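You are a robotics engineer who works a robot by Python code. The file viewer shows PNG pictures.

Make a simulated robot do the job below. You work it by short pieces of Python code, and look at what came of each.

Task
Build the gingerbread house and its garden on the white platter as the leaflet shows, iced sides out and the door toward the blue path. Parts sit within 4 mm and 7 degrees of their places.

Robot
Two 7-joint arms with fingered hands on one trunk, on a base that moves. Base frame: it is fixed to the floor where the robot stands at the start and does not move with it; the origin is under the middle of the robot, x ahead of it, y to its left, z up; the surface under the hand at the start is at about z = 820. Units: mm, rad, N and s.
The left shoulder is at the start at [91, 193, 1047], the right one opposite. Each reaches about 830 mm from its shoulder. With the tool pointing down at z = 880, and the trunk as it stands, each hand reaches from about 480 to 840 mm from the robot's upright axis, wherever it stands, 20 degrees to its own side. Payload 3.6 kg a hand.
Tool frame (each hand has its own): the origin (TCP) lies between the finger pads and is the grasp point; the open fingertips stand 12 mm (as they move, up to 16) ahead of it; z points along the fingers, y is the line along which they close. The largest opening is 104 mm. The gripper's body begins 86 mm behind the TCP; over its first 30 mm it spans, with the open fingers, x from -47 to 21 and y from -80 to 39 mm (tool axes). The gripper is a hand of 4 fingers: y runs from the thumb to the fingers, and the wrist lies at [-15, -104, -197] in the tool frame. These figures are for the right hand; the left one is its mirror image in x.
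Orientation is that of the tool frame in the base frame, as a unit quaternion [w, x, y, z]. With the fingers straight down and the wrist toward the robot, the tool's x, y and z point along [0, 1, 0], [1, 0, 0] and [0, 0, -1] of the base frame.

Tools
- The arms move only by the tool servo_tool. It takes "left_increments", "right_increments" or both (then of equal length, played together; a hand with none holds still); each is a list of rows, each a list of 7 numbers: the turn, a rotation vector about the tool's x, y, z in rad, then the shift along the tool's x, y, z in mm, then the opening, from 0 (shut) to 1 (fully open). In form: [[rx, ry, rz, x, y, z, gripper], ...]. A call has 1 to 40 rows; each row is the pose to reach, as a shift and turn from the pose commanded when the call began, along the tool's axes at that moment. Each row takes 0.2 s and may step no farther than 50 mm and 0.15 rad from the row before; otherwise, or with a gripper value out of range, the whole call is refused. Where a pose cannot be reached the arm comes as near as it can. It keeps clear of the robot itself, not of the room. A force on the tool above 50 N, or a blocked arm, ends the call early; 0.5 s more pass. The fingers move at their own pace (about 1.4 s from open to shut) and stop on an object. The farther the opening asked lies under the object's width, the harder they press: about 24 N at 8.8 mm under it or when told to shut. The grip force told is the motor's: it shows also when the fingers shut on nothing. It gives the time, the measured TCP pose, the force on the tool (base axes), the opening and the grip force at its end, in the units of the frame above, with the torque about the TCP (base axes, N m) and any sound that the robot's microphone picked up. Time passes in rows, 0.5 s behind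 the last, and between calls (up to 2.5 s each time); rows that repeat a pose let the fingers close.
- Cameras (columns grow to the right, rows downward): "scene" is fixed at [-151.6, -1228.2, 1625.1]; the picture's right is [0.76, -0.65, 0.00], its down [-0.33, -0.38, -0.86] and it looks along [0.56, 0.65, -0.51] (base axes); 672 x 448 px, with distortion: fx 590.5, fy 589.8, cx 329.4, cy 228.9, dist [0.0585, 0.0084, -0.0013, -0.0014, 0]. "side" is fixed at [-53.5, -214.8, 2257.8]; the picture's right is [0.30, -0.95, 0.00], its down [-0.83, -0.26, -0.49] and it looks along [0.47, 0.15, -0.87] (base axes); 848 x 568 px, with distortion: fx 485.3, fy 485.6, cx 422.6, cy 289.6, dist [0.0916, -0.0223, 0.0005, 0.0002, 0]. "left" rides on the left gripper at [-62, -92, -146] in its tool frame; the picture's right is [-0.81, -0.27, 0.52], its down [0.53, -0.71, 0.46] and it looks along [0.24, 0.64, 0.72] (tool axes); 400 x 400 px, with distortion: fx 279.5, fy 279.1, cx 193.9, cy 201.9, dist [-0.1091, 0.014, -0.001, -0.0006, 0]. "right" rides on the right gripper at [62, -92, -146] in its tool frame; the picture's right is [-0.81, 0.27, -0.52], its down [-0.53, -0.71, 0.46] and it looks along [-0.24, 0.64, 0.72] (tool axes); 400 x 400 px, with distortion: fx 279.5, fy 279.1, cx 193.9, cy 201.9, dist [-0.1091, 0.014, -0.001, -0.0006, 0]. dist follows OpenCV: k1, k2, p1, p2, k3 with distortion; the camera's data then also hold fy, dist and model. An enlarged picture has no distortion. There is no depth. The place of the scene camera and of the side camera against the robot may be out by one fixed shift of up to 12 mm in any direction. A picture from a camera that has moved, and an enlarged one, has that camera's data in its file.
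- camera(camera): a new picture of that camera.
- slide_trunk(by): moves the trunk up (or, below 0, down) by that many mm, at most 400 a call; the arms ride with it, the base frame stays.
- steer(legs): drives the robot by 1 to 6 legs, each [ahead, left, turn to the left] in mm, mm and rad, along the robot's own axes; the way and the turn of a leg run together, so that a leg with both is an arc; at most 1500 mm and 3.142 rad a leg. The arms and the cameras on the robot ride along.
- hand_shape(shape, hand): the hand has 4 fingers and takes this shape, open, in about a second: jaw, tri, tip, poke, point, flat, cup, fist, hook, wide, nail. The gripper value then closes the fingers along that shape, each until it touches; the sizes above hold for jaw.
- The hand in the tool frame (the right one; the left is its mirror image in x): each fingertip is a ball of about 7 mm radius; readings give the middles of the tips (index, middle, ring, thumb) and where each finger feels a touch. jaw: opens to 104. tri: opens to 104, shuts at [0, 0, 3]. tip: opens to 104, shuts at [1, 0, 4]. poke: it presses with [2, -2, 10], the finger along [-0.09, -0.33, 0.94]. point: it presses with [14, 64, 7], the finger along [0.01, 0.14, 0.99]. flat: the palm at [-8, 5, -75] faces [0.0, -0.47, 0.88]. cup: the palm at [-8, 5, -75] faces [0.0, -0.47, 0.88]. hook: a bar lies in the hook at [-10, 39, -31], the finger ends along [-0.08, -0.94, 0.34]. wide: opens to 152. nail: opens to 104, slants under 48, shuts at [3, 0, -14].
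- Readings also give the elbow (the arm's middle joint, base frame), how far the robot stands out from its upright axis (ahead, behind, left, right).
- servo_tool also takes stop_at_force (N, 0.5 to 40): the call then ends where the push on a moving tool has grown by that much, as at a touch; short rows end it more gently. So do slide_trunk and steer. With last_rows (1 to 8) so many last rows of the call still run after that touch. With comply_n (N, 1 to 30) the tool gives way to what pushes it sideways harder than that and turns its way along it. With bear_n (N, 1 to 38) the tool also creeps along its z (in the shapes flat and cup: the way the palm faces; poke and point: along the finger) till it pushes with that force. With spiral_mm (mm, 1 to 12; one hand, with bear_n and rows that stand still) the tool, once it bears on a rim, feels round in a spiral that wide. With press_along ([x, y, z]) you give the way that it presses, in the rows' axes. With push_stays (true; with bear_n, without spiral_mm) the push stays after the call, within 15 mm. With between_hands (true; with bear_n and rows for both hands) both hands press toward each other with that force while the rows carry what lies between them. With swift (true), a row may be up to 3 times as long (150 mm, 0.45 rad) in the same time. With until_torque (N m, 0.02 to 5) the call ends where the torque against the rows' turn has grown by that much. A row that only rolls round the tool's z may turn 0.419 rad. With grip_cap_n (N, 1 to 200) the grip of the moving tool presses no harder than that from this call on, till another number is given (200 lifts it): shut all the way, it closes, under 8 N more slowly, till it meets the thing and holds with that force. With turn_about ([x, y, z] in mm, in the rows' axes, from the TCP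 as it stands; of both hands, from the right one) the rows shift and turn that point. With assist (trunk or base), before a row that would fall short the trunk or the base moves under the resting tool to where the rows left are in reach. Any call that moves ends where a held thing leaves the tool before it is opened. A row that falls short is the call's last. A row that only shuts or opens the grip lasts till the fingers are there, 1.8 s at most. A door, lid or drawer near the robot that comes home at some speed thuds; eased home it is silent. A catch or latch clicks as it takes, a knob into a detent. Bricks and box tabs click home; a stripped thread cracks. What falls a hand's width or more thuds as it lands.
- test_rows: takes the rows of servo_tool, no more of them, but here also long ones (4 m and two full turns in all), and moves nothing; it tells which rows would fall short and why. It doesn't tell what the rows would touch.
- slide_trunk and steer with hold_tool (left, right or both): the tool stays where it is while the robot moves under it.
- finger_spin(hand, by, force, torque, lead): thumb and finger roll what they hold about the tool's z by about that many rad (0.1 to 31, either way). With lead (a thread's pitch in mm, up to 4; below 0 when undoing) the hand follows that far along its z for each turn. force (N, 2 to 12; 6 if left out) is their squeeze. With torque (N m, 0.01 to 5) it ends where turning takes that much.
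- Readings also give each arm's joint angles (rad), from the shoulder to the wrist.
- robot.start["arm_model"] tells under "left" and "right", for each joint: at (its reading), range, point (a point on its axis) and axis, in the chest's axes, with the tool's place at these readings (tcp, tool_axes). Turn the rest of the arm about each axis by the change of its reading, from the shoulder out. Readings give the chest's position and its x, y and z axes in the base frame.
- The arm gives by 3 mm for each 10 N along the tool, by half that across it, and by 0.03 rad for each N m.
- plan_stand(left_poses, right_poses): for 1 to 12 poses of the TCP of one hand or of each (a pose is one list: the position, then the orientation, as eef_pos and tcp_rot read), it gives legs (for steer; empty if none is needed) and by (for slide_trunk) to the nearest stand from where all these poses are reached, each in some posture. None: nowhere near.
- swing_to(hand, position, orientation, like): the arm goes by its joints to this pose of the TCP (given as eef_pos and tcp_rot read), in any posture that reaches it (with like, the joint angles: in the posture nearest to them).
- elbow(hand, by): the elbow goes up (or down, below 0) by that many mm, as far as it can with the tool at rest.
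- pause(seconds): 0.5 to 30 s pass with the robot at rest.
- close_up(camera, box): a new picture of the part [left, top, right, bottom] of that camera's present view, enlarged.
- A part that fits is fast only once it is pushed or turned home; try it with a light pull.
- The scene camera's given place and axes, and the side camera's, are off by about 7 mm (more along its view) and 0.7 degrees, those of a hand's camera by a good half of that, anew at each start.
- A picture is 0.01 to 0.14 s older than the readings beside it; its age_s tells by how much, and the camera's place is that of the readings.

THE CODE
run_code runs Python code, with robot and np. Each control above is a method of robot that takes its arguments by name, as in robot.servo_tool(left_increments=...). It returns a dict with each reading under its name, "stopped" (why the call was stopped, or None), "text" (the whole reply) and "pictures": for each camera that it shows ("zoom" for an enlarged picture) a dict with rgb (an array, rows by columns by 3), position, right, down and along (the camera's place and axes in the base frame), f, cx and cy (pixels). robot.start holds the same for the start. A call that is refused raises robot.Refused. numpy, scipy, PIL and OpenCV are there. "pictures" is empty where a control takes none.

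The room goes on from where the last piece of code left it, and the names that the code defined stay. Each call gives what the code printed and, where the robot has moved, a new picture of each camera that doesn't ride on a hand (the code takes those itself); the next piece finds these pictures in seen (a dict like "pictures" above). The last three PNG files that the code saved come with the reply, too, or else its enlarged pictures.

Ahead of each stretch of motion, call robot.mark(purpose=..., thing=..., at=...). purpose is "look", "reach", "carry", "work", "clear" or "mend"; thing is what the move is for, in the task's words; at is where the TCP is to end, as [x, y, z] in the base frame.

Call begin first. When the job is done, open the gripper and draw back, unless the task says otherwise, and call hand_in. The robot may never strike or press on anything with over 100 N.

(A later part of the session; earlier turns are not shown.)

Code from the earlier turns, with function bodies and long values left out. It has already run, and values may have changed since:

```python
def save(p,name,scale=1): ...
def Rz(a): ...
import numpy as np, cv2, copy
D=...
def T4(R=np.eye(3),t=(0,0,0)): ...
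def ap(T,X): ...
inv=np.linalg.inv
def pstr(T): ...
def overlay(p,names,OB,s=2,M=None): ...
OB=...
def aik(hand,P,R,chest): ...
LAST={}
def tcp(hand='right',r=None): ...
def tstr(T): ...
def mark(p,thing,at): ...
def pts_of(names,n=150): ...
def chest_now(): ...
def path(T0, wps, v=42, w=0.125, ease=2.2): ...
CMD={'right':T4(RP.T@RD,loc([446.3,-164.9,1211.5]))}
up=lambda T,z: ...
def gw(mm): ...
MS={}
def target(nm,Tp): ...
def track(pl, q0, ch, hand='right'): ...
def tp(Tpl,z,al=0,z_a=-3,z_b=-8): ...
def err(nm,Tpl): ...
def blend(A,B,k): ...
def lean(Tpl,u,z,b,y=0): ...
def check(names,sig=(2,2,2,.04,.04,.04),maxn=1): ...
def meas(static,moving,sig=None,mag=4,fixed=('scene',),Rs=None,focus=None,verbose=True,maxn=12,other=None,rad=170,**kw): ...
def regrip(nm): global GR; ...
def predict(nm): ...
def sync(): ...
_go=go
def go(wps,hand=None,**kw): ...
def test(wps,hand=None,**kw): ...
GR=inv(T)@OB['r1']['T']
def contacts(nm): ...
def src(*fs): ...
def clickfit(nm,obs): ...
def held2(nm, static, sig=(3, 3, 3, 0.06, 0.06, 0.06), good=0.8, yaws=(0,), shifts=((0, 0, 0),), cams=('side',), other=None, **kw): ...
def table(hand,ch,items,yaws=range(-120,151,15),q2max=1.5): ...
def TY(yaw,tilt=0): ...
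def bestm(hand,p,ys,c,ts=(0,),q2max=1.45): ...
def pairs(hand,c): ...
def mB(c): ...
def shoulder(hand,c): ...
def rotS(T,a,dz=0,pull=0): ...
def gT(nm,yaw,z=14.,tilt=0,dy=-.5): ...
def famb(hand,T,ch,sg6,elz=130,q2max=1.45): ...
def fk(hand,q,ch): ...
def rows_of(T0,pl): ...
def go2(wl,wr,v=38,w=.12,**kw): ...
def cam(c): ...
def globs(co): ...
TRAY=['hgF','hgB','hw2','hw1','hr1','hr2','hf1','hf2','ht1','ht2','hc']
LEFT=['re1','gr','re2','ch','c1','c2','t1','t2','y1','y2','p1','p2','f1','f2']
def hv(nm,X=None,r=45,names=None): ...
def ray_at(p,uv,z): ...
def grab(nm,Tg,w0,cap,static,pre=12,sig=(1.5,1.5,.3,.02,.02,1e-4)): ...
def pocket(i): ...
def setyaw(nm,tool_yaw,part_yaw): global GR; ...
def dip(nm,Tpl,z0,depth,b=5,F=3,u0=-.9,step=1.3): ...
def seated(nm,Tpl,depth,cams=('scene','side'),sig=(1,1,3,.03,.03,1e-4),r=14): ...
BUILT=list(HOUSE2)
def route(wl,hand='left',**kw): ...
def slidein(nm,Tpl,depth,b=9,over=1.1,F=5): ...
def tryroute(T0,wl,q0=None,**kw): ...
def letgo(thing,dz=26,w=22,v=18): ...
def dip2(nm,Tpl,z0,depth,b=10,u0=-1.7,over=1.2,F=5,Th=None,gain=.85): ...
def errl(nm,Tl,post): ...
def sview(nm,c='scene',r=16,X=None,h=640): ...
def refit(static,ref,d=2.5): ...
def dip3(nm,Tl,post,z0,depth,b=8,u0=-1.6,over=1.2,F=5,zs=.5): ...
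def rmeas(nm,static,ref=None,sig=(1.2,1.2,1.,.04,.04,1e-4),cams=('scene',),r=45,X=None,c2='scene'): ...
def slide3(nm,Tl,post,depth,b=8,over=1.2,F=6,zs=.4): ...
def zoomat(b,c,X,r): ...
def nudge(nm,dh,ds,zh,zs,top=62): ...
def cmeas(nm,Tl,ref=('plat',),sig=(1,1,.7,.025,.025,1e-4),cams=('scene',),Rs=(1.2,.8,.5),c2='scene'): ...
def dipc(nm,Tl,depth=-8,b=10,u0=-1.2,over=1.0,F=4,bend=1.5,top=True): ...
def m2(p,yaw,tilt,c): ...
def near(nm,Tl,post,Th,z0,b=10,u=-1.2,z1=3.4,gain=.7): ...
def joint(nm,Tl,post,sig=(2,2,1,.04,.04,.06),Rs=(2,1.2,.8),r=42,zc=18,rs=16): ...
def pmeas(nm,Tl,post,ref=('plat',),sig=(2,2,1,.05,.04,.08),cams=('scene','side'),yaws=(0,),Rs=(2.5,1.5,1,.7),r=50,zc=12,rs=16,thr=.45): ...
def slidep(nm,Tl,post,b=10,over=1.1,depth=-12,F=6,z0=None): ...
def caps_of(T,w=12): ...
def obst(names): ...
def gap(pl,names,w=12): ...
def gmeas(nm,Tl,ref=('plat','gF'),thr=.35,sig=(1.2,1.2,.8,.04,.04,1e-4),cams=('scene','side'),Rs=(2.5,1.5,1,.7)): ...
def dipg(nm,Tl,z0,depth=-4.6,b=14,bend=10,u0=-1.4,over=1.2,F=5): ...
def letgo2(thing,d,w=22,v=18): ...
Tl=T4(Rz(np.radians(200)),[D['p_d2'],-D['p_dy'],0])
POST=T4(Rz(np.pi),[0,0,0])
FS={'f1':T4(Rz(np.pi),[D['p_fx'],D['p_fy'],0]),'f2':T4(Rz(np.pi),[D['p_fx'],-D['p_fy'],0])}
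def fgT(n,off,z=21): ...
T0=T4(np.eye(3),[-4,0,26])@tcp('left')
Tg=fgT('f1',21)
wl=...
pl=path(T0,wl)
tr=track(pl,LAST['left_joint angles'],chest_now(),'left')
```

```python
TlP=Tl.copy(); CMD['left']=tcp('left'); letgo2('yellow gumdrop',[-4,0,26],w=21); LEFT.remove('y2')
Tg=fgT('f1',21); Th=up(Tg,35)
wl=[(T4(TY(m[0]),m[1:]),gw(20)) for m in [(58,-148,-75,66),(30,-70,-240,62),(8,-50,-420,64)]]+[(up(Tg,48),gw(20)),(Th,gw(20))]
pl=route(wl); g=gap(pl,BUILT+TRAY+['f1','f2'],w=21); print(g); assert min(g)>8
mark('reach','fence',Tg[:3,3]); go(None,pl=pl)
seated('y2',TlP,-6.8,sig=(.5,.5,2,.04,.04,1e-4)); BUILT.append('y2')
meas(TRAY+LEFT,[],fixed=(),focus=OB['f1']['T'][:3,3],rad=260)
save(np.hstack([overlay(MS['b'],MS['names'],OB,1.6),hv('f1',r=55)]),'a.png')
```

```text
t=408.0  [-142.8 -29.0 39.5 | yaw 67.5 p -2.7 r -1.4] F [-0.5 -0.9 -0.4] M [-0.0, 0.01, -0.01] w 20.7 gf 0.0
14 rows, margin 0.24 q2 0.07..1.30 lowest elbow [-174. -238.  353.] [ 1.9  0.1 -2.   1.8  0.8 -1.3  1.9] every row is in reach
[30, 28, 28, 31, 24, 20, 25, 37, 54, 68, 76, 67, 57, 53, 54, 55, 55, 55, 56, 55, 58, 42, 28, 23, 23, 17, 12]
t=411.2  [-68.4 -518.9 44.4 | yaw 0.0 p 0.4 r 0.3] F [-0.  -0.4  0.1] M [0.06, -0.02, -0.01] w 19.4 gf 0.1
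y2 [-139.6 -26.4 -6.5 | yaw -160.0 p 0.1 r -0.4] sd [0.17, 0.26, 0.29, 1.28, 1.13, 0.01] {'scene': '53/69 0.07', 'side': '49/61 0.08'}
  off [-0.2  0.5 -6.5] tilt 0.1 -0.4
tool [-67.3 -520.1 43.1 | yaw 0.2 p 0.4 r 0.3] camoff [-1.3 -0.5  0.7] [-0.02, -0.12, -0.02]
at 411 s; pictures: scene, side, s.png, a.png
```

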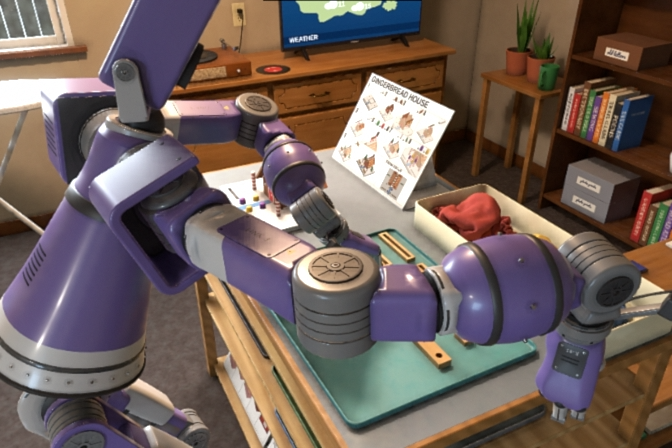

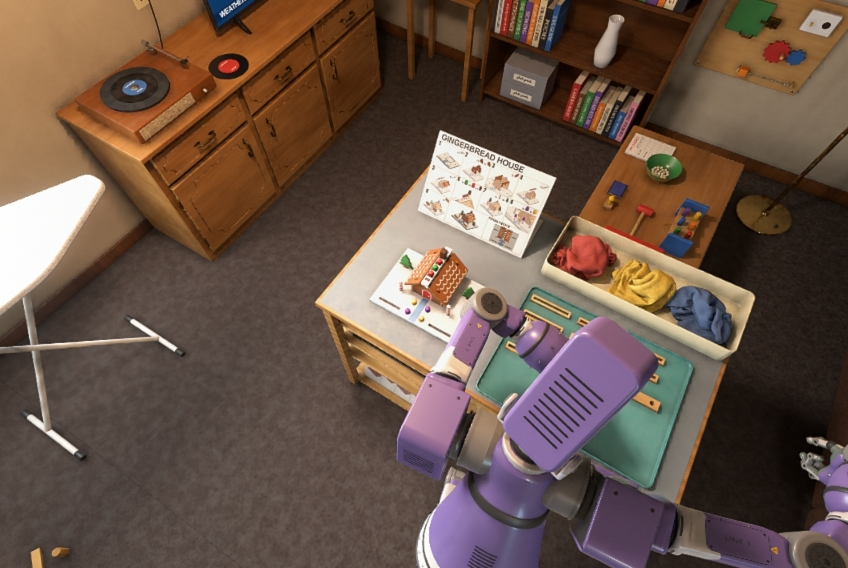

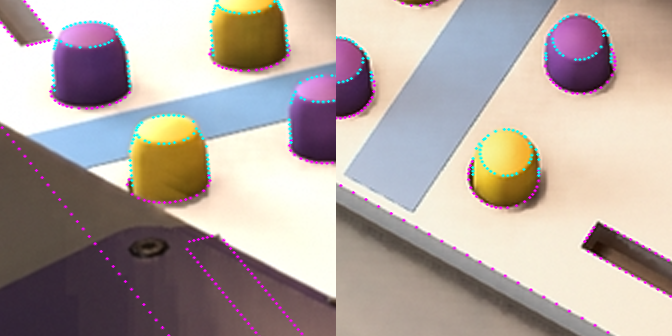

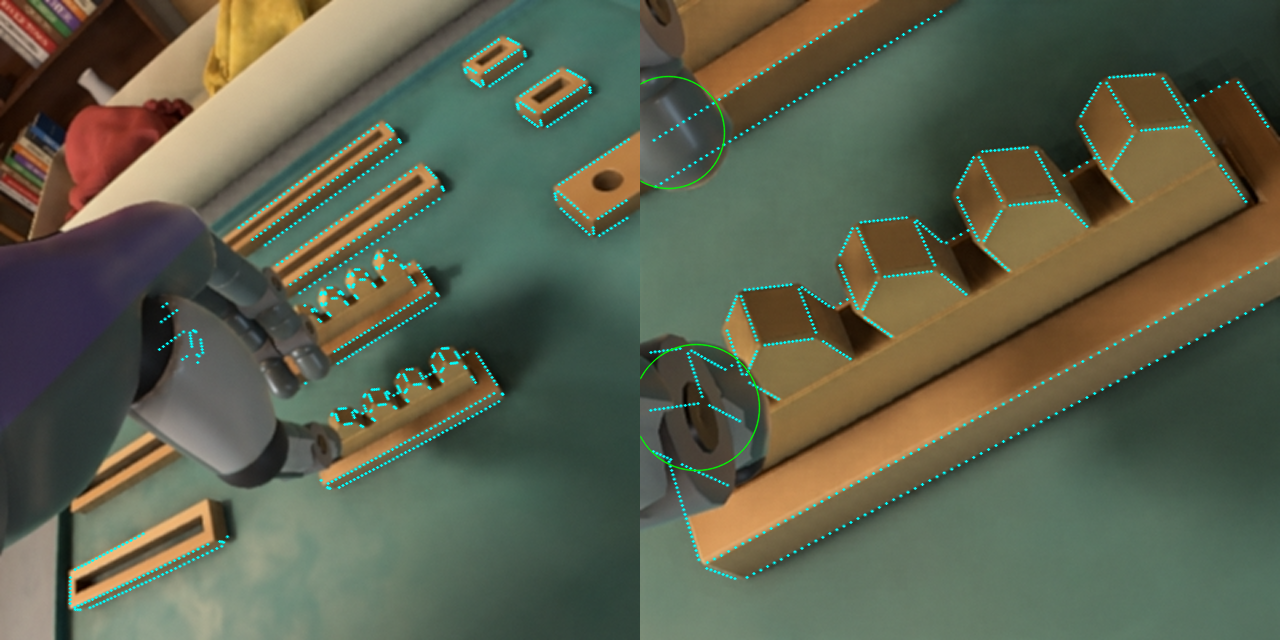

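```python
CMD['left']=blend(Th,MS['T'],.8)
grab('f1',Tg,20,14,TRAY+LEFT,pre=14,sig=(.7,1,.3,.04,.03,.06))
```

```text
t=414.2  [-72.3 -523.2 9.8 | yaw 0.0 p -0.2 r -0.1] F [ 1.4 -0.5 -0.3] M [0.04, -0.02, -0.01] w 3.0 gf 14.1
  tips [[-8.6, 7.4, 4.2], [9.9, 8.3, 3.7], [25.4, -6.6, -61.5], [-0.6, -10.0, 2.8]] [[-8.5, 2.8, 3.8], [9.8, 3.1, 3.8], None, [-0.1, -5.0, 2.4]]
f1 [-72.5 -542.3 -13.8 | yaw -0.9 p 0.1 r -0.9] {'h': 0.56} moved [-0.9 -0.4  0.7] tool [-70.9 -522.5 10.0 | yaw 0.1 p -0.1 r -0.1] in tool [-19.8 -1.7 23.8 | yaw 91.1 p -0.2 r 179.2]
  touch in part [[4.2, 11.1, 20.2], [4.2, 29.4, 20.5], [-3.8, 19.3, 21.7]]
  tips in part [[8.8, 11.1, 19.8], [9.4, 29.6, 20.6], [-8.8, 18.7, 21.3]]
at 414 s; pictures: scene, side, a.png
```

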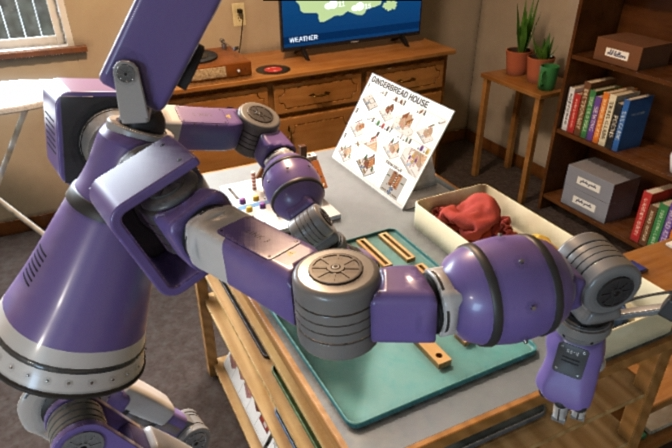

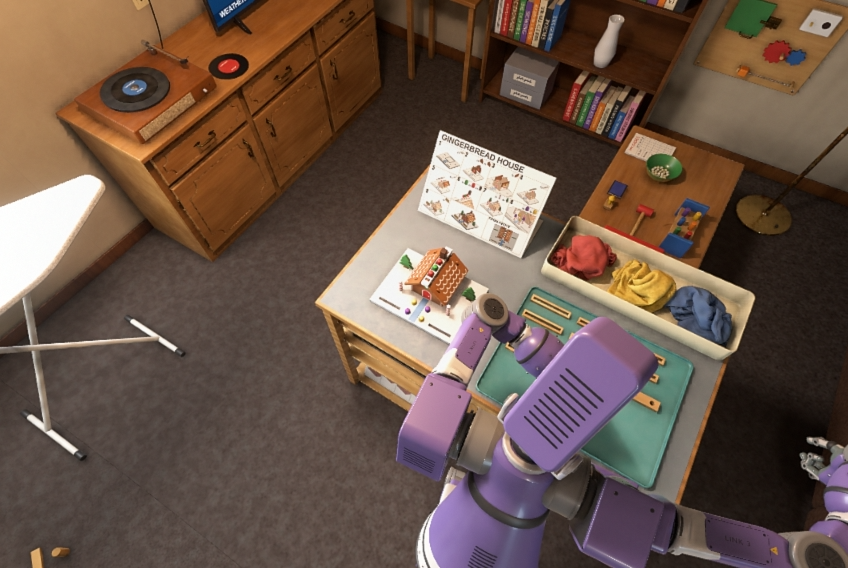

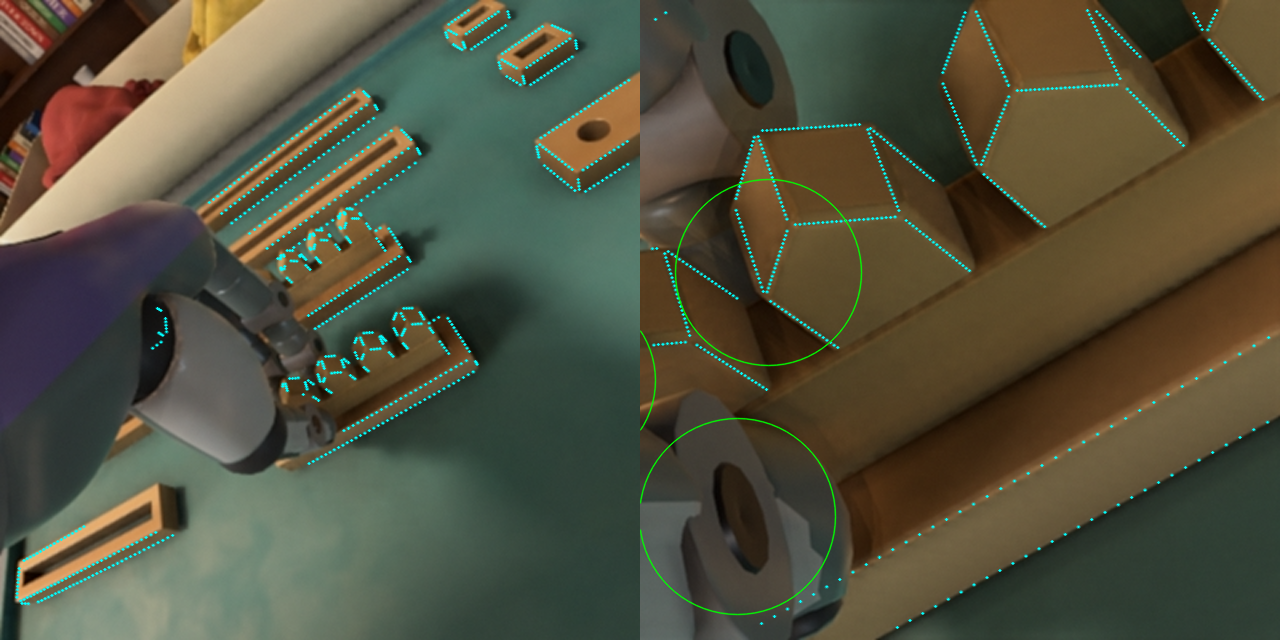

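```python
def pgap(pl,nm,names):
    X=obst(names); Pp=ap(inv(OB[nm]['T']),pts_of([nm],400)); from scipy.spatial import cKDTree as KD
    kd=KD(X); Ts=[p[0] for p in pl]; Ts=[blend(a,b,k) for a,b in zip(Ts[:-1],Ts[1:]) for k in(0,.5)]+[Ts[-1]]
    return [int(round(kd.query(ap(T@GR,Pp))[0].min())) for T in Ts]
Tl=FS['f1']; T1=up(CMD['left'],18); Th=target('f1',lean(Tl,-1.2,12,9)@POST); print(tstr(Th))
for mids in ([(0,-60,-440,62),(0,-70,-270,62),(0,-140,-120,66),(0,-150,30,66)],
             [(3,-60,-440,62),(15,-70,-270,62),(22,-142,-120,66),(10,-150,30,66)],
             [(0,-60,-440,62),(5,-75,-250,66),(8,-130,-120,80),(4,-140,20,76)]):
    wl=[(T4(TY(m[0]),m[1:]),0) for m in mids]+[(up(Th,12),0),(Th,0)]
    pl=path(T1,wl); print(tryroute(T1,wl),min(gap(pl,BUILT+TRAY+['f2'],w=8)),pgap(pl,'f1',BUILT+TRAY+['f2']))
```

```text
[-144.4 114.5 36.0 | yaw 1.1 p -9.2 r 0.7]
('18 rows, margin -0.53 q2 0.11..1.75', [-526.0, 40.0, 333.0], [2.1, 1.6, -2.2, 1.5, 2.1, -0.3, -0.6]) 16 [14, 22, 30, 36, 41, 41, 41, 41, 41, 41, 41, 41, 41, 42, 43, 50, 64, 71, 62, 54, 52, 53, 40, 29, 28, 28, 27, 27, 27, 25, 23, 19, 25, 23, 21]
('18 rows, margin 0.19 q2 0.11..1.68', [-177.0, -226.0, 336.0], [2.1, 1.6, -2.2, 1.5, 2.1, -0.3, -0.6]) 15 [14, 22, 30, 36, 41, 41, 41, 41, 41, 41, 41, 41, 41, 42, 44, 51, 63, 74, 67, 61, 61, 55, 39, 29, 28, 28, 28, 27, 27, 25, 22, 20, 25, 22, 21]
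('18 rows, margin -0.11 q2 0.11..1.69', [-177.0, -226.0, 336.0], [2.1, 1.6, -2.2, 1.5, 2.1, -0.3, -0.6]) 6 [13, 21, 29, 35, 41, 41, 42, 42, 43, 43, 43, 44, 45, 46, 47, 55, 68, 67, 56, 47, 45, 45, 44, 41, 40, 39, 38, 37, 35, 31, 27, 21, 25, 23, 21]
at 414 s; pictures: none, as the robot has not moved
```

```python
mids=[(3,-60,-440,62),(15,-70,-270,62),(24,-142,-120,66),(14,-150,30,66)]
wl=[(T4(TY(m[0]),m[1:]),0) for m in mids]+[(up(Th,12),0),(Th,0)]
pl=path(T1,wl); tr=track(pl,LAST['left_joint angles'],chest_now(),'left')
for p,t in zip(pl,tr): print(tstr(p[0]),t[0].round(2),round(t[1],2),t[2].round())
print([j['range'] for j in robot.start['arm_model']['left']['joints']] if 'joints' in robot.start['arm_model']['left'] else robot.start['arm_model']['left'])
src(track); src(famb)
print(test([(T1,0)]+wl))
```

```text
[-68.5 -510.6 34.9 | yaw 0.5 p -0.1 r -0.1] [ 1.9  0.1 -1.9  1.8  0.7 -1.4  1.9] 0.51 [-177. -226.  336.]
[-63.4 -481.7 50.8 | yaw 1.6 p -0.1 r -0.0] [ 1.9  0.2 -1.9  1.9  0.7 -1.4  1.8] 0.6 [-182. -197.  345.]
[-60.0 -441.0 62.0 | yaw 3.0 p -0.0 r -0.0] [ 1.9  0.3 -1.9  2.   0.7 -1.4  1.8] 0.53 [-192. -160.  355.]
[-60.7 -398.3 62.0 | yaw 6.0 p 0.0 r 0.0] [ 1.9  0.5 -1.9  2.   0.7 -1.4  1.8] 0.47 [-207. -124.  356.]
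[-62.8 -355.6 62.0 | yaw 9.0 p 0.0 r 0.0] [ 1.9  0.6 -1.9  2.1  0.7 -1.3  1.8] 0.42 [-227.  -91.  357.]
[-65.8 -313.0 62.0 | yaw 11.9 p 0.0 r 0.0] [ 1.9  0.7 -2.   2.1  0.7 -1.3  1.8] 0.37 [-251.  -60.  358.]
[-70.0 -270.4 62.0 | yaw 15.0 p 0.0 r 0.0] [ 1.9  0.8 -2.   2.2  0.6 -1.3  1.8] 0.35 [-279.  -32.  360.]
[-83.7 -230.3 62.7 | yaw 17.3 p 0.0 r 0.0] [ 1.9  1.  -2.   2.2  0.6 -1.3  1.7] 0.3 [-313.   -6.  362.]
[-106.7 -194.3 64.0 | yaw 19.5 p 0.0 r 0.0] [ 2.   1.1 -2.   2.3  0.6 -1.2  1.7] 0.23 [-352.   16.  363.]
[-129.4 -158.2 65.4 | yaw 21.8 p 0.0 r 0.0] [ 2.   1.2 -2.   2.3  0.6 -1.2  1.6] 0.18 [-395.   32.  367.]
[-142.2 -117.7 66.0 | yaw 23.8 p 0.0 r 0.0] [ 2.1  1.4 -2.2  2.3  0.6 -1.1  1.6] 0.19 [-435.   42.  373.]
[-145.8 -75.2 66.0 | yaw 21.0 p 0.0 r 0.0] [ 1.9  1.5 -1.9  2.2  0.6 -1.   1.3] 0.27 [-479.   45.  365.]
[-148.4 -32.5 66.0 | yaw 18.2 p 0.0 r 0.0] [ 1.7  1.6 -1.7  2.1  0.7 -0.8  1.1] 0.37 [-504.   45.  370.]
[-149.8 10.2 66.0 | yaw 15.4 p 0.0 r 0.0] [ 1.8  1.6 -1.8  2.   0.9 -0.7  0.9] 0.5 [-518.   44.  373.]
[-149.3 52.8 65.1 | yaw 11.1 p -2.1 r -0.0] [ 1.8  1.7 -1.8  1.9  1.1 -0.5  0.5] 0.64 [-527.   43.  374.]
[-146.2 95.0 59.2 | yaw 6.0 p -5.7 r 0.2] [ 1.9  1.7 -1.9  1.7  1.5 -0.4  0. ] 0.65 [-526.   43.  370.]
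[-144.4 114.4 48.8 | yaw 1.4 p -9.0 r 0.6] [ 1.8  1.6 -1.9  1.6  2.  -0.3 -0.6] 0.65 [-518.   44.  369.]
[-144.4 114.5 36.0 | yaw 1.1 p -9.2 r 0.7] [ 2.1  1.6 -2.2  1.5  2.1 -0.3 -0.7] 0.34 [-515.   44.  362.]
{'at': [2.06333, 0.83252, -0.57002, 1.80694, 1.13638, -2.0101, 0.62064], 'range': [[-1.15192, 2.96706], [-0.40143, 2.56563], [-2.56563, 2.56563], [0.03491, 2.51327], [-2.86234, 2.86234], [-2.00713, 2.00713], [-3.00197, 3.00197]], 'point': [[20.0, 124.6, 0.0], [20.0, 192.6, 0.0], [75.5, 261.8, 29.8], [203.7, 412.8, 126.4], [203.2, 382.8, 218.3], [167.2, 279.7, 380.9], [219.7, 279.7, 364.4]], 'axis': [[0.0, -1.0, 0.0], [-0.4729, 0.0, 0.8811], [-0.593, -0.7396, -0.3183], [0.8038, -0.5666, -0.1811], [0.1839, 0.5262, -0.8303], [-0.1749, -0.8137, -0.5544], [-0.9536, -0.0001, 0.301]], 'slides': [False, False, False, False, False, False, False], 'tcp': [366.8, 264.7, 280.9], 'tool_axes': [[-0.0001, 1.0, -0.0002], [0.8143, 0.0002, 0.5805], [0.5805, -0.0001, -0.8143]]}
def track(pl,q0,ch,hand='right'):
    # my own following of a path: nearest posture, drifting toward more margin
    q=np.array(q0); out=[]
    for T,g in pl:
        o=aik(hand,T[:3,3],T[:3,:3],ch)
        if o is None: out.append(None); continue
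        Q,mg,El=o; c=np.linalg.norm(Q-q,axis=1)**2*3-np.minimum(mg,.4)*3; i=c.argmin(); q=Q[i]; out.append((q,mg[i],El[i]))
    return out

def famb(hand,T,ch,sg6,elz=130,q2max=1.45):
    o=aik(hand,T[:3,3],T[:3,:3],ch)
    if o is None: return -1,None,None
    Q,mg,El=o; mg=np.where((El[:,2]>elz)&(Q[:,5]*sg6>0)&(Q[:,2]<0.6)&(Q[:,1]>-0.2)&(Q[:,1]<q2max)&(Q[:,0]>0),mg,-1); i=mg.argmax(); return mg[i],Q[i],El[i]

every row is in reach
at 414 s; pictures: scene, side
```

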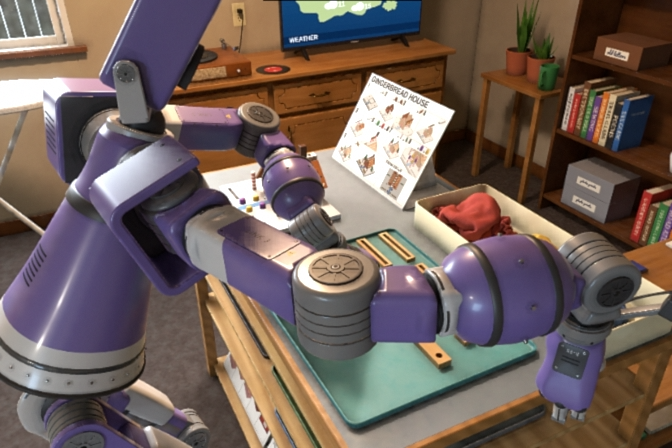

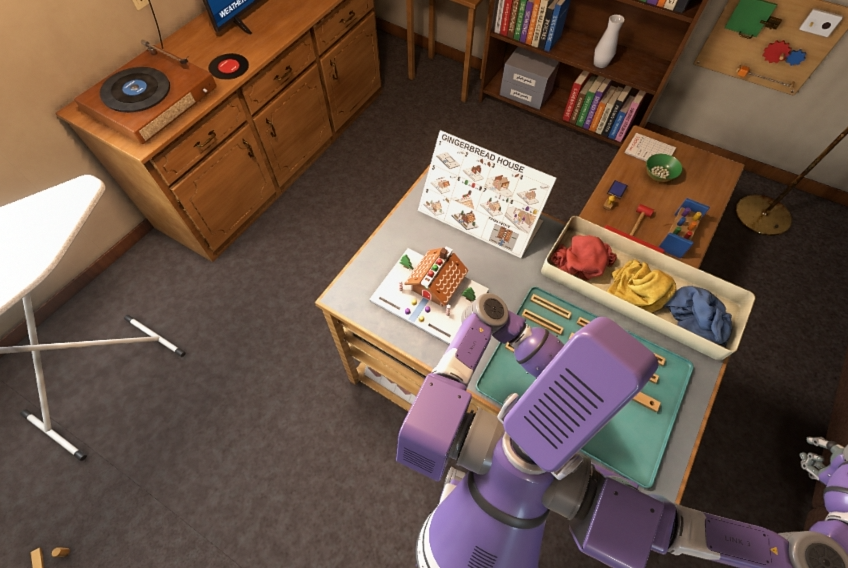

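```python
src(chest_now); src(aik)
G2=inv(fgT('f2',-21))@OB['f2']['T']
ch=chest_now(); print(ch)
for dz in(-80,-40,0,40,80):
    c=ch.copy() if isinstance(ch,np.ndarray) else ch
    print('dz',dz)
    for nm,T in(('fL lean',target('f1',lean(Tl,-1.2,0,8)@POST)),('fL in',target('f1',lean(Tl,0,-11,0)@POST)),('fR lean',lean(FS['f2'],-1.2,0,8)@POST@inv(G2)),('fR in',lean(FS['f2'],0,-11,0)@POST@inv(G2)),('f2',fgT('f2',-21))):
        m,q,e=famb('left',up(T,-dz),ch,-1,q2max=2.2); print('  ',nm,round(m,2),q.round(2),(e+[0,0,dz]).round())
```

```text
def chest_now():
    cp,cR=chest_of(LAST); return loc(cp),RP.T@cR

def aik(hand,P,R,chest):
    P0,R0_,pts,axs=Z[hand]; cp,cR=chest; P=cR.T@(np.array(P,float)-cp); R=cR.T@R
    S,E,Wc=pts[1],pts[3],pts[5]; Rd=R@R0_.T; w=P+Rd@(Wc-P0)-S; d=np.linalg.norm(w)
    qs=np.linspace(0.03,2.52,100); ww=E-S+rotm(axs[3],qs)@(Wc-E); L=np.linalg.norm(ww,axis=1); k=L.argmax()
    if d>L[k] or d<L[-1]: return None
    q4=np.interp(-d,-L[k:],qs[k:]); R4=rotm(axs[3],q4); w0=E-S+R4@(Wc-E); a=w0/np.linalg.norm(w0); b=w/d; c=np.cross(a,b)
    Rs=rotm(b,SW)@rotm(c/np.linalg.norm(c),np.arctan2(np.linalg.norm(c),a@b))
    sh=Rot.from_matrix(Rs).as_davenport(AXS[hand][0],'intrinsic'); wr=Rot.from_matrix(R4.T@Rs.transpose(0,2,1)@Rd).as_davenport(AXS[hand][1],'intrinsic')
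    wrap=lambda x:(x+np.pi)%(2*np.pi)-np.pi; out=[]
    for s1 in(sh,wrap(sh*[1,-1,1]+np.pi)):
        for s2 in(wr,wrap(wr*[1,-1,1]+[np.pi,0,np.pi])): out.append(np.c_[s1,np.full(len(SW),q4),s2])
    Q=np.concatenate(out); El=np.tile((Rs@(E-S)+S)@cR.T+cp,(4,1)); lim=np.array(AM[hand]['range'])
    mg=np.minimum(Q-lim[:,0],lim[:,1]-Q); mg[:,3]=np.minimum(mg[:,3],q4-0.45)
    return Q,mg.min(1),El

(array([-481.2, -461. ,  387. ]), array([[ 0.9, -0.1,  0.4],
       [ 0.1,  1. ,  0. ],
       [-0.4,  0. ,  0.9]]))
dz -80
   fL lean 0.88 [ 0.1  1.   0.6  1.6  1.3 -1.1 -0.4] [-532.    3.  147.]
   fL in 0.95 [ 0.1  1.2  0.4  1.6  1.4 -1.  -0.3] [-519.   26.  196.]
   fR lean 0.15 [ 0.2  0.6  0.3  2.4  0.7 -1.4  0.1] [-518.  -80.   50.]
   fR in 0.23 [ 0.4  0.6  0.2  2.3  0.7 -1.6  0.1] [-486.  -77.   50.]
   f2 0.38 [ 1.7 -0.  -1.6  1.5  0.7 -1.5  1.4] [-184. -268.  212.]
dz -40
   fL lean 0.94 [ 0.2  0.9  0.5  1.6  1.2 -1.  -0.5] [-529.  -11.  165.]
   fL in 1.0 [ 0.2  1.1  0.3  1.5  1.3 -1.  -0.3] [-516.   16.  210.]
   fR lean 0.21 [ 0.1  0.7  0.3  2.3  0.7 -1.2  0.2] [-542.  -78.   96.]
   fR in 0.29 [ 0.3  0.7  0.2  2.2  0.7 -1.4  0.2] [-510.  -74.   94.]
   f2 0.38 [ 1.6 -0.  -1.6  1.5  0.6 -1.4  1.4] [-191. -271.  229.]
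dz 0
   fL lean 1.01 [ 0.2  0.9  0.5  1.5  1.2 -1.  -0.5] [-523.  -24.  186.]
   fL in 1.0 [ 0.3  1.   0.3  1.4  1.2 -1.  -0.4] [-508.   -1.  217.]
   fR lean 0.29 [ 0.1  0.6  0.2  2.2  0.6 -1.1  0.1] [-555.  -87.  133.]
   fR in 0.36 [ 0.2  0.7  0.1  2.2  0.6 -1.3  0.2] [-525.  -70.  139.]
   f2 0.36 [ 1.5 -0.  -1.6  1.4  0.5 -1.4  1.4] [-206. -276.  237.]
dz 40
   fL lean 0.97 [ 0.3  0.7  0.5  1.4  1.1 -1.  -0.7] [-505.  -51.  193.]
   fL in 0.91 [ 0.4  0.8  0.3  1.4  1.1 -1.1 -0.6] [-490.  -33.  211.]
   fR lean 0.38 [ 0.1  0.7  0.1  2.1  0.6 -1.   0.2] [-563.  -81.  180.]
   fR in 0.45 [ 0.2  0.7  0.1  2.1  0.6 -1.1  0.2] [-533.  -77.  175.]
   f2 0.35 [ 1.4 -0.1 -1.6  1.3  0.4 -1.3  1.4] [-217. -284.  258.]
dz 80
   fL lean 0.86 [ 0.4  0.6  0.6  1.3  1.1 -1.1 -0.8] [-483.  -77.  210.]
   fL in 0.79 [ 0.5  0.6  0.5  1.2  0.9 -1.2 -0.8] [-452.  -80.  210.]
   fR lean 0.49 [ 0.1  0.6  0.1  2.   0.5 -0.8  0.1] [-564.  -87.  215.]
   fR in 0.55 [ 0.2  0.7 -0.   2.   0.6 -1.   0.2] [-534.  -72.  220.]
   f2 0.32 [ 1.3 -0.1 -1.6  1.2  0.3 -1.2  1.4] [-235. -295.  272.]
at 414 s; pictures: none, as the robot has not moved
```

```python
Th=target('f1',lean(Tl,-1.2,15,9)@POST)
mids=[(3,-60,-440,62),(15,-72,-270,62),(24,-145,-125,66),(14,-156,20,66)]
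wl=[(T4(TY(m[0]),m[1:]),0) for m in mids]+[(up(Th,13),0),(Th,0)]
pa=path(CMD['left'],[(T1,0)],v=9); pb=path(T1,wl,v=42)
# finer rows over the last stretch
k=next(i for i,p in enumerate(pb) if p[0][1,3]>0); pc=path(pb[k][0],[(p[0],0) for p in pb[k+1:]],v=22,w=.05,ease=1.6)
pl=pa+pb[:k+1]+pc; print(len(pl),[round(np.linalg.norm(b[0][:3,3]-a[0][:3,3])) for a,b in zip(pl[:-1],pl[1:])])
print(min(gap(pl[len(pa):],BUILT+TRAY+['f2'],w=8)),min(pgap(pl[len(pa):],'f1',BUILT+TRAY+['f2'])))
s=robot.test_rows(left_increments=rows_of(CMD['left'],pl))['text']; print(s[:200]); assert 'every row' in s
mark('carry','fence',target('f1',lean(Tl,0,-11,0)@POST)[:3,3]); go(None,pl=pl); LEFT.remove('f1'); print(LAST['left_joint angles'])
pmeas('f1',Tl,POST,ref=('plat','c1','gF'),yaws=(0,2,-2),zc=15,rs=22,r=70,thr=.3)
```

```text
24 [10, 4, 14, 33, 42, 43, 43, 43, 43, 42, 43, 43, 42, 43, 43, 43, 10, 25, 25, 23, 17, 11, 10]
21 14
every row is in reach
left fingertips at the last pose, as now bent (base frame): [[636.0, 125.0, 874.0], [641.0, 143.0, 875.0], [619.0, 162.0, 938.0], [622.0, 137.0, 873.0]]
t=419.4  [-142.5 115.4 40.5 | yaw 1.2 p -9.4 r 0.7] F [ 0.  -0.6  0. ] M [0.03, -0.02, 0.01] w 3.4 gf 13.9
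[2.005, 1.632, -2.119, 1.538, 2.087, -0.274, -0.623]
  ref [0.52, 0.76, 0.36]
f1 {'h': 0.68, 'sc': 0.68, 'si': 0.65} slip [-1.6 1.3 0.3 | yaw 0.4 p 2.5 r 0.8] tool [-141.9 115.1 39.4 | yaw 1.4 p -9.3 r 0.8]
  lean frame: u,v,z [-2.2 -2.  15.3] yaw 0.7 lean 6.6 side -0.9
at 419 s; pictures: scene, side, a.png
```

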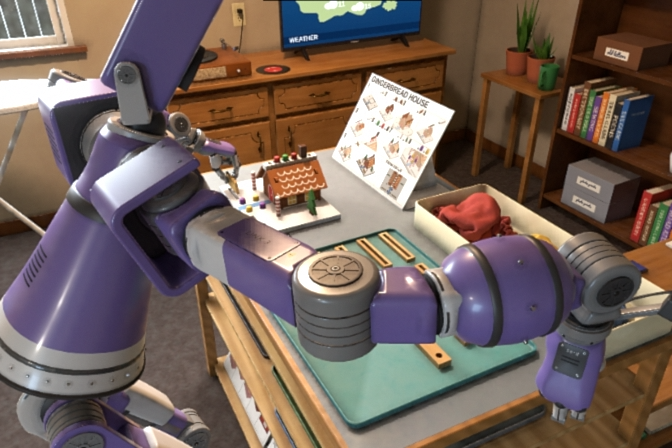

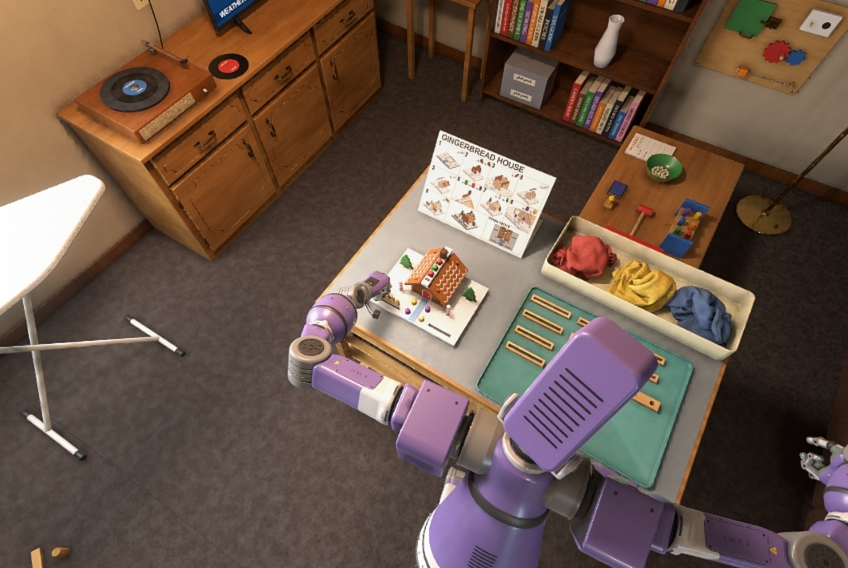

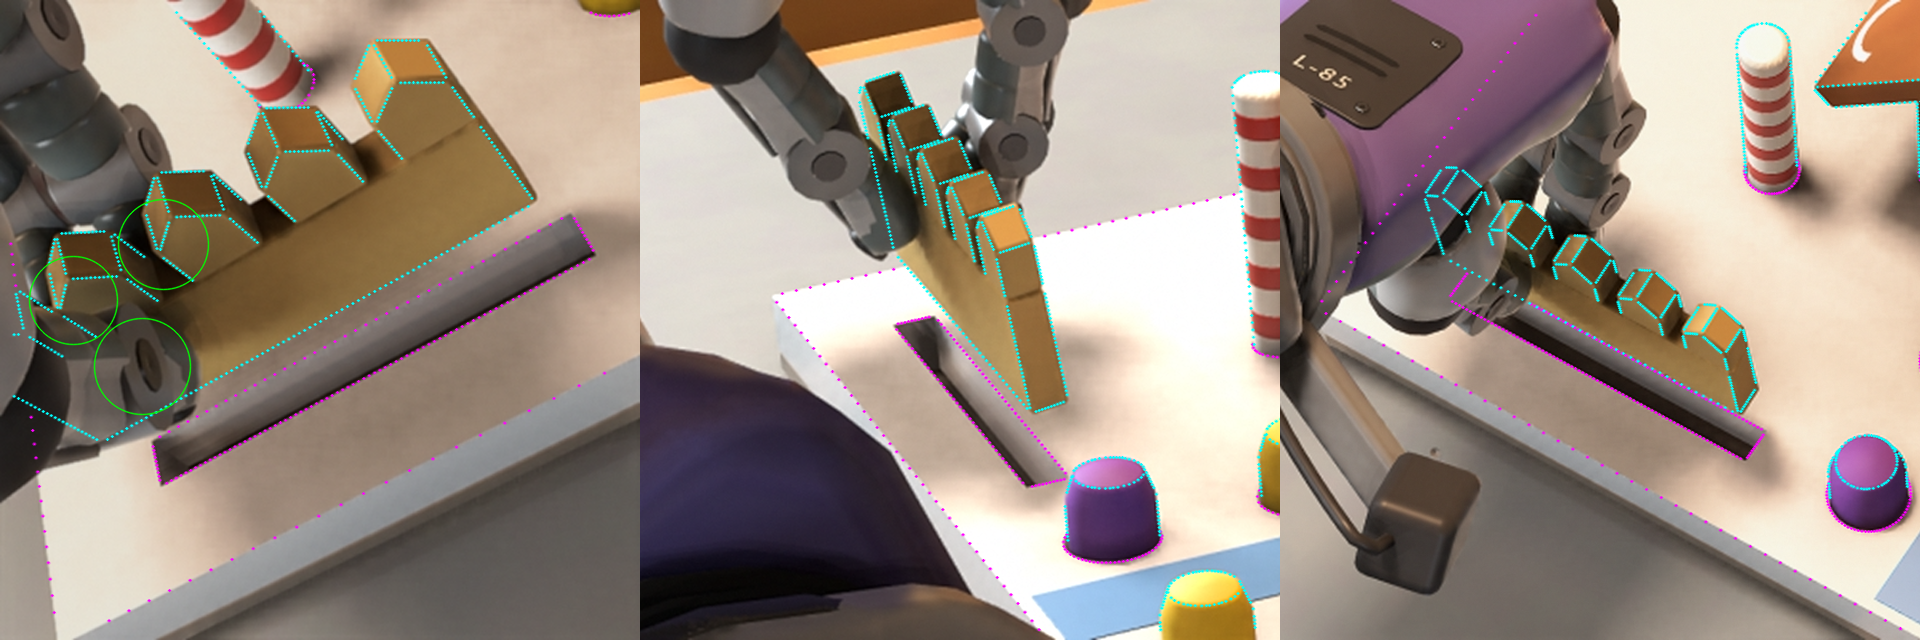

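```python
Tn=near('f1',Tl,POST,Th,15.3,b=9,u=-1.2,z1=3.4,gain=.75); print(LAST['left_joint angles'])
pmeas('f1',Tl,POST,ref=('plat','c1','gF'),yaws=(0,),zc=10,rs=20,r=70,thr=.3)
```

```text
t=420.8  [-142.8 114.1 26.5 | yaw 0.3 p -11.8 r -0.1] F [ 0.2 -0.5  0.6] M [0.02, 0.0, -0.03] w 3.4 gf 13.4
[2.079, 1.604, -2.286, 1.496, 2.597, -0.209, -1.121]
  ref [0.32, 0.77, 0.46]
f1 {'h': 0.67, 'sc': 0.64, 'si': 0.65} slip [-0.1 -0.1 0.0 | yaw -0.0 p 0.0 r 0.0] tool [-143.5 113.4 26.6 | yaw 0.6 p -11.8 r 0.1]
  lean frame: u,v,z [-1.3  0.1  2.8] yaw -0.2 lean 9.0 side -0.3
at 421 s; pictures: scene, side, a.png
```

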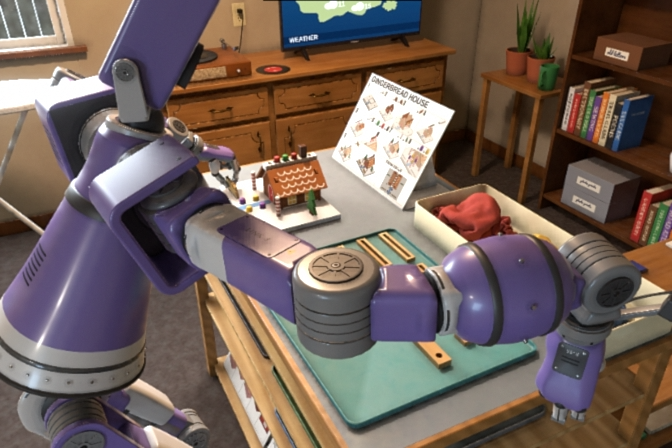

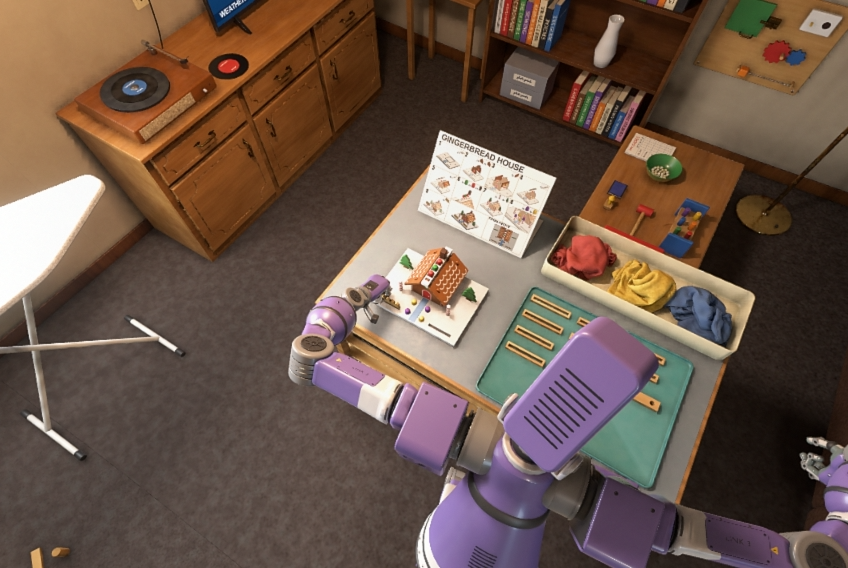

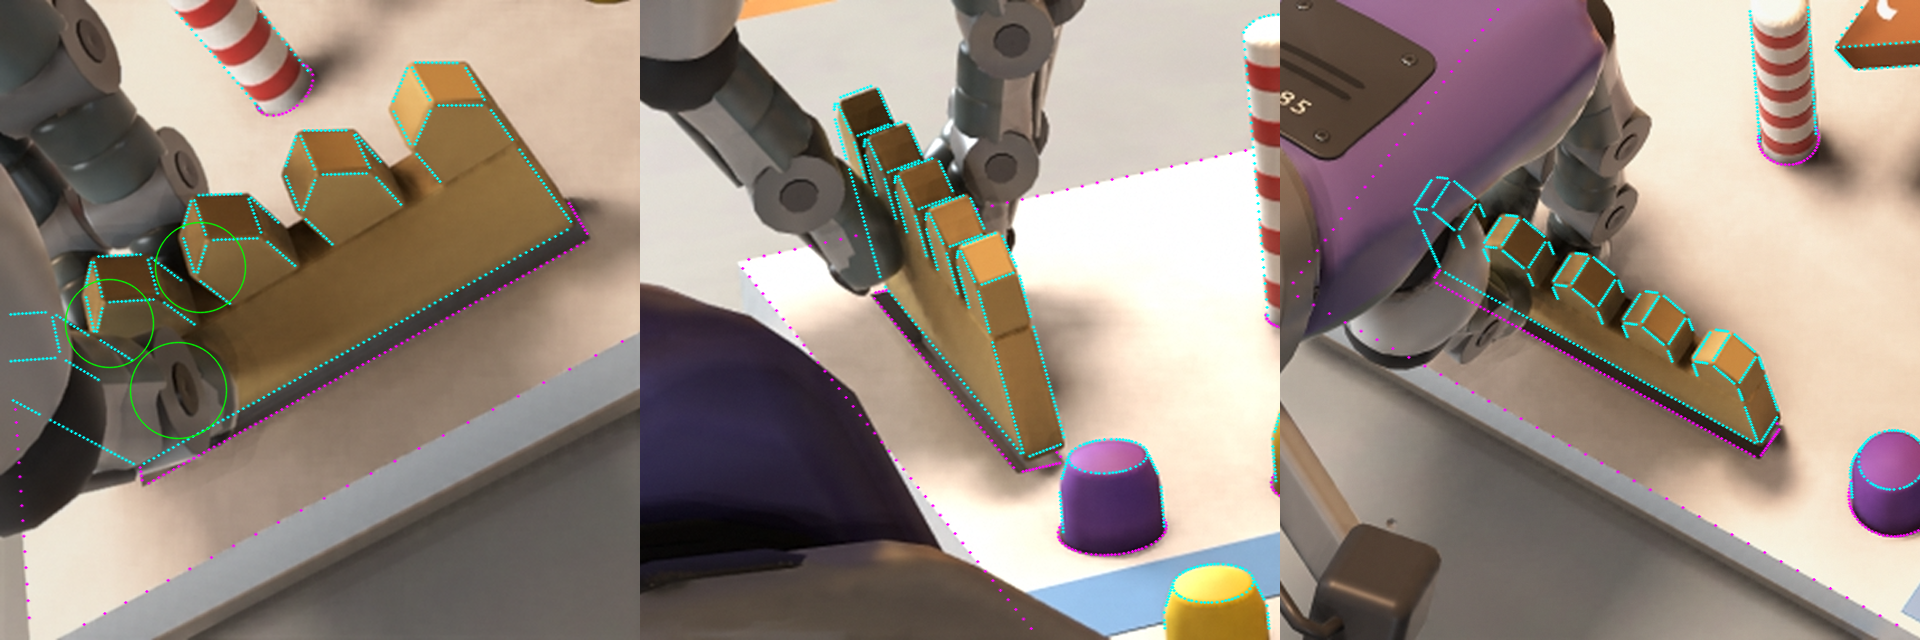

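```python
r=slidep('f1',Tl,POST,b=9,over=1.7,depth=-10,F=4,z0=.1); print(r['stopped'],LAST['left_joint angles'])
pmeas('f1',Tl,POST,ref=('plat','c1','gF'),yaws=(0,),zc=10,rs=20,r=70,thr=.3)
```

```text
t=423.2  [-142.9 112.7 13.9 | yaw 0.4 p -2.7 r -0.1] F [-0.   1.4  1.1] M [0.0, -0.02, 0.02] w 2.7 gf 14.0
None [2.054, 1.524, -2.25, 1.44, 2.124, -0.325, -0.607]
  ref [0.4, 0.75, 0.18]
f1 {'h': 0.6, 'sc': 0.71, 'si': 0.46} slip [1.7 0.3 -0.8 | yaw 0.2 p -3.3 r 0.0] tool [-142.5 113.0 14.0 | yaw 0.6 p -2.7 r -0.0]
  lean frame: u,v,z [ -0.2   0.3 -10.5] yaw -0.0 lean 3.2 side -0.0
at 423 s; pictures: scene, side, a.png
```

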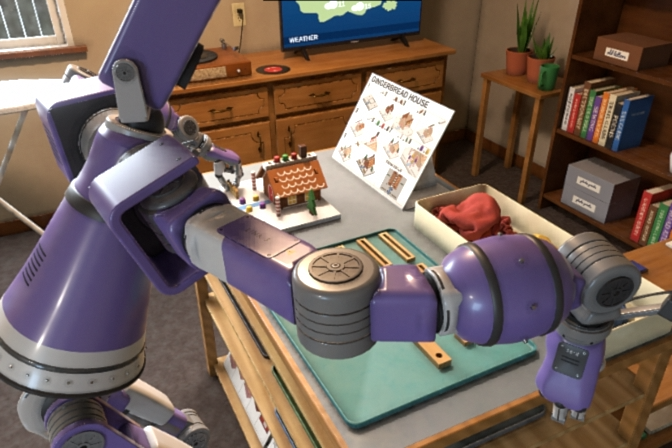

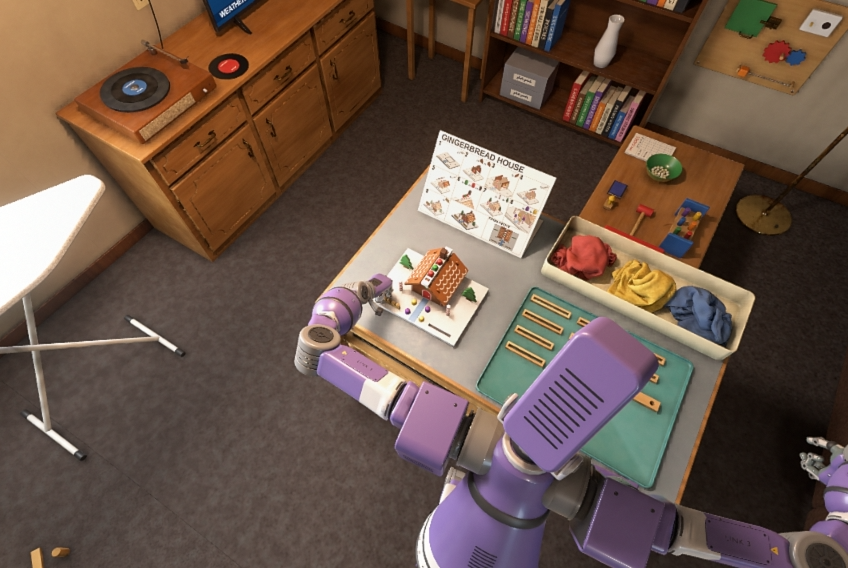

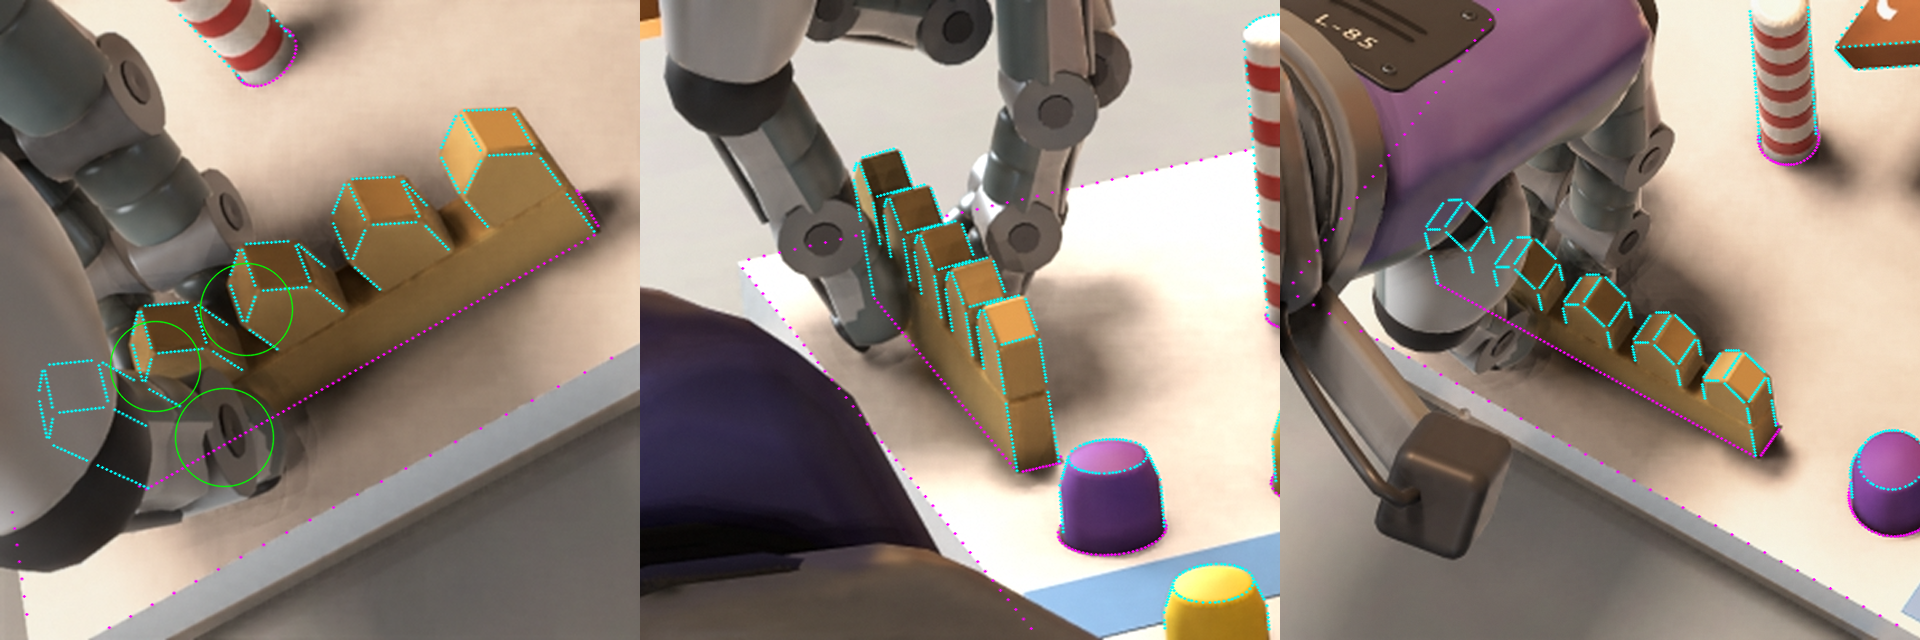

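```python
T0=CMD['left'].copy(); T1=T4(np.eye(3),[-1.5,0,40])@T0
Tg=fgT('f2',-21); Th=up(Tg,35)
mids=[(14,-154,20,68),(24,-145,-125,66),(15,-72,-270,64),(3,-22,-450,64)]
wl=[(T4(TY(m[0]),m[1:]),gw(20)) for m in mids]+[(up(Tg,48),gw(20)),(Th,gw(20))]
print(tryroute(T1,wl)); pb=path(T1,wl); g=gap(pb,BUILT+TRAY+['f1','f2'],w=20); print(g); assert min(g)>8
letgo2('fence',[-1.5,0,40],w=20,v=20)
pl=route(wl); mark('reach','fence',Tg[:3,3]); go(None,pl=pl)
seated('f1',Tl@POST,-11.2,sig=(.7,.7,2,.02,.05,.01),r=22); BUILT.append('f1')
meas(TRAY+LEFT,[],fixed=(),focus=OB['f2']['T'][:3,3],rad=260)
save(np.hstack([overlay(MS['b'],MS['names'],OB,1.6),hv('f2',r=60)]),'a.png')
```

```text
('19 rows, margin 0.17 q2 -0.07..1.67', [-375.0, -65.0, 168.0], [1.4, -0.1, -1.3, 1.4, 0.3, -1.5, 1.2])
[17, 19, 20, 22, 19, 18, 17, 19, 24, 30, 27, 30, 36, 44, 58, 73, 87, 82, 70, 60, 55, 55, 56, 55, 55, 55, 55, 55, 52, 37, 26, 25, 25, 24, 22, 16, 11]
t=425.5  [-143.4 113.2 52.9 | yaw 0.4 p -2.8 r -0.2] F [ 0.  -0.1  0.3] M [-0.02, -0.0, 0.01] w 19.8 gf 0.1
19 rows, margin 0.17 q2 -0.07..1.67 lowest elbow [-375.  -65.  169.] [ 1.4 -0.1 -1.3  1.4  0.3 -1.5  1.2] every row is in reach
t=429.8  [-6.5 -562.6 51.6 | yaw 0.1 p -0.3 r -0.2] F [-0.1 -0.  -0.1] M [0.02, -0.01, 0.02] w 19.8 gf 0.0
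f1 [-142.7 94.4 -10.9 | yaw -0.2 p -0.5 r 0.1] sd [0.11, 0.12, 0.15, 0.25, 0.38, 0.1] {'scene': '325/325 0.10', 'side': '300/301 0.11'}
  off [  0.4  -0.6 -10.9] tilt -0.5 0.1
tool [-5.6 -563.0 50.7 | yaw 0.1 p -0.3 r 0.0] camoff [-0.5 -0.1  1.8] [-0.16, -0.28, 0.02]
at 430 s; pictures: scene, side, s.png, a.png
```

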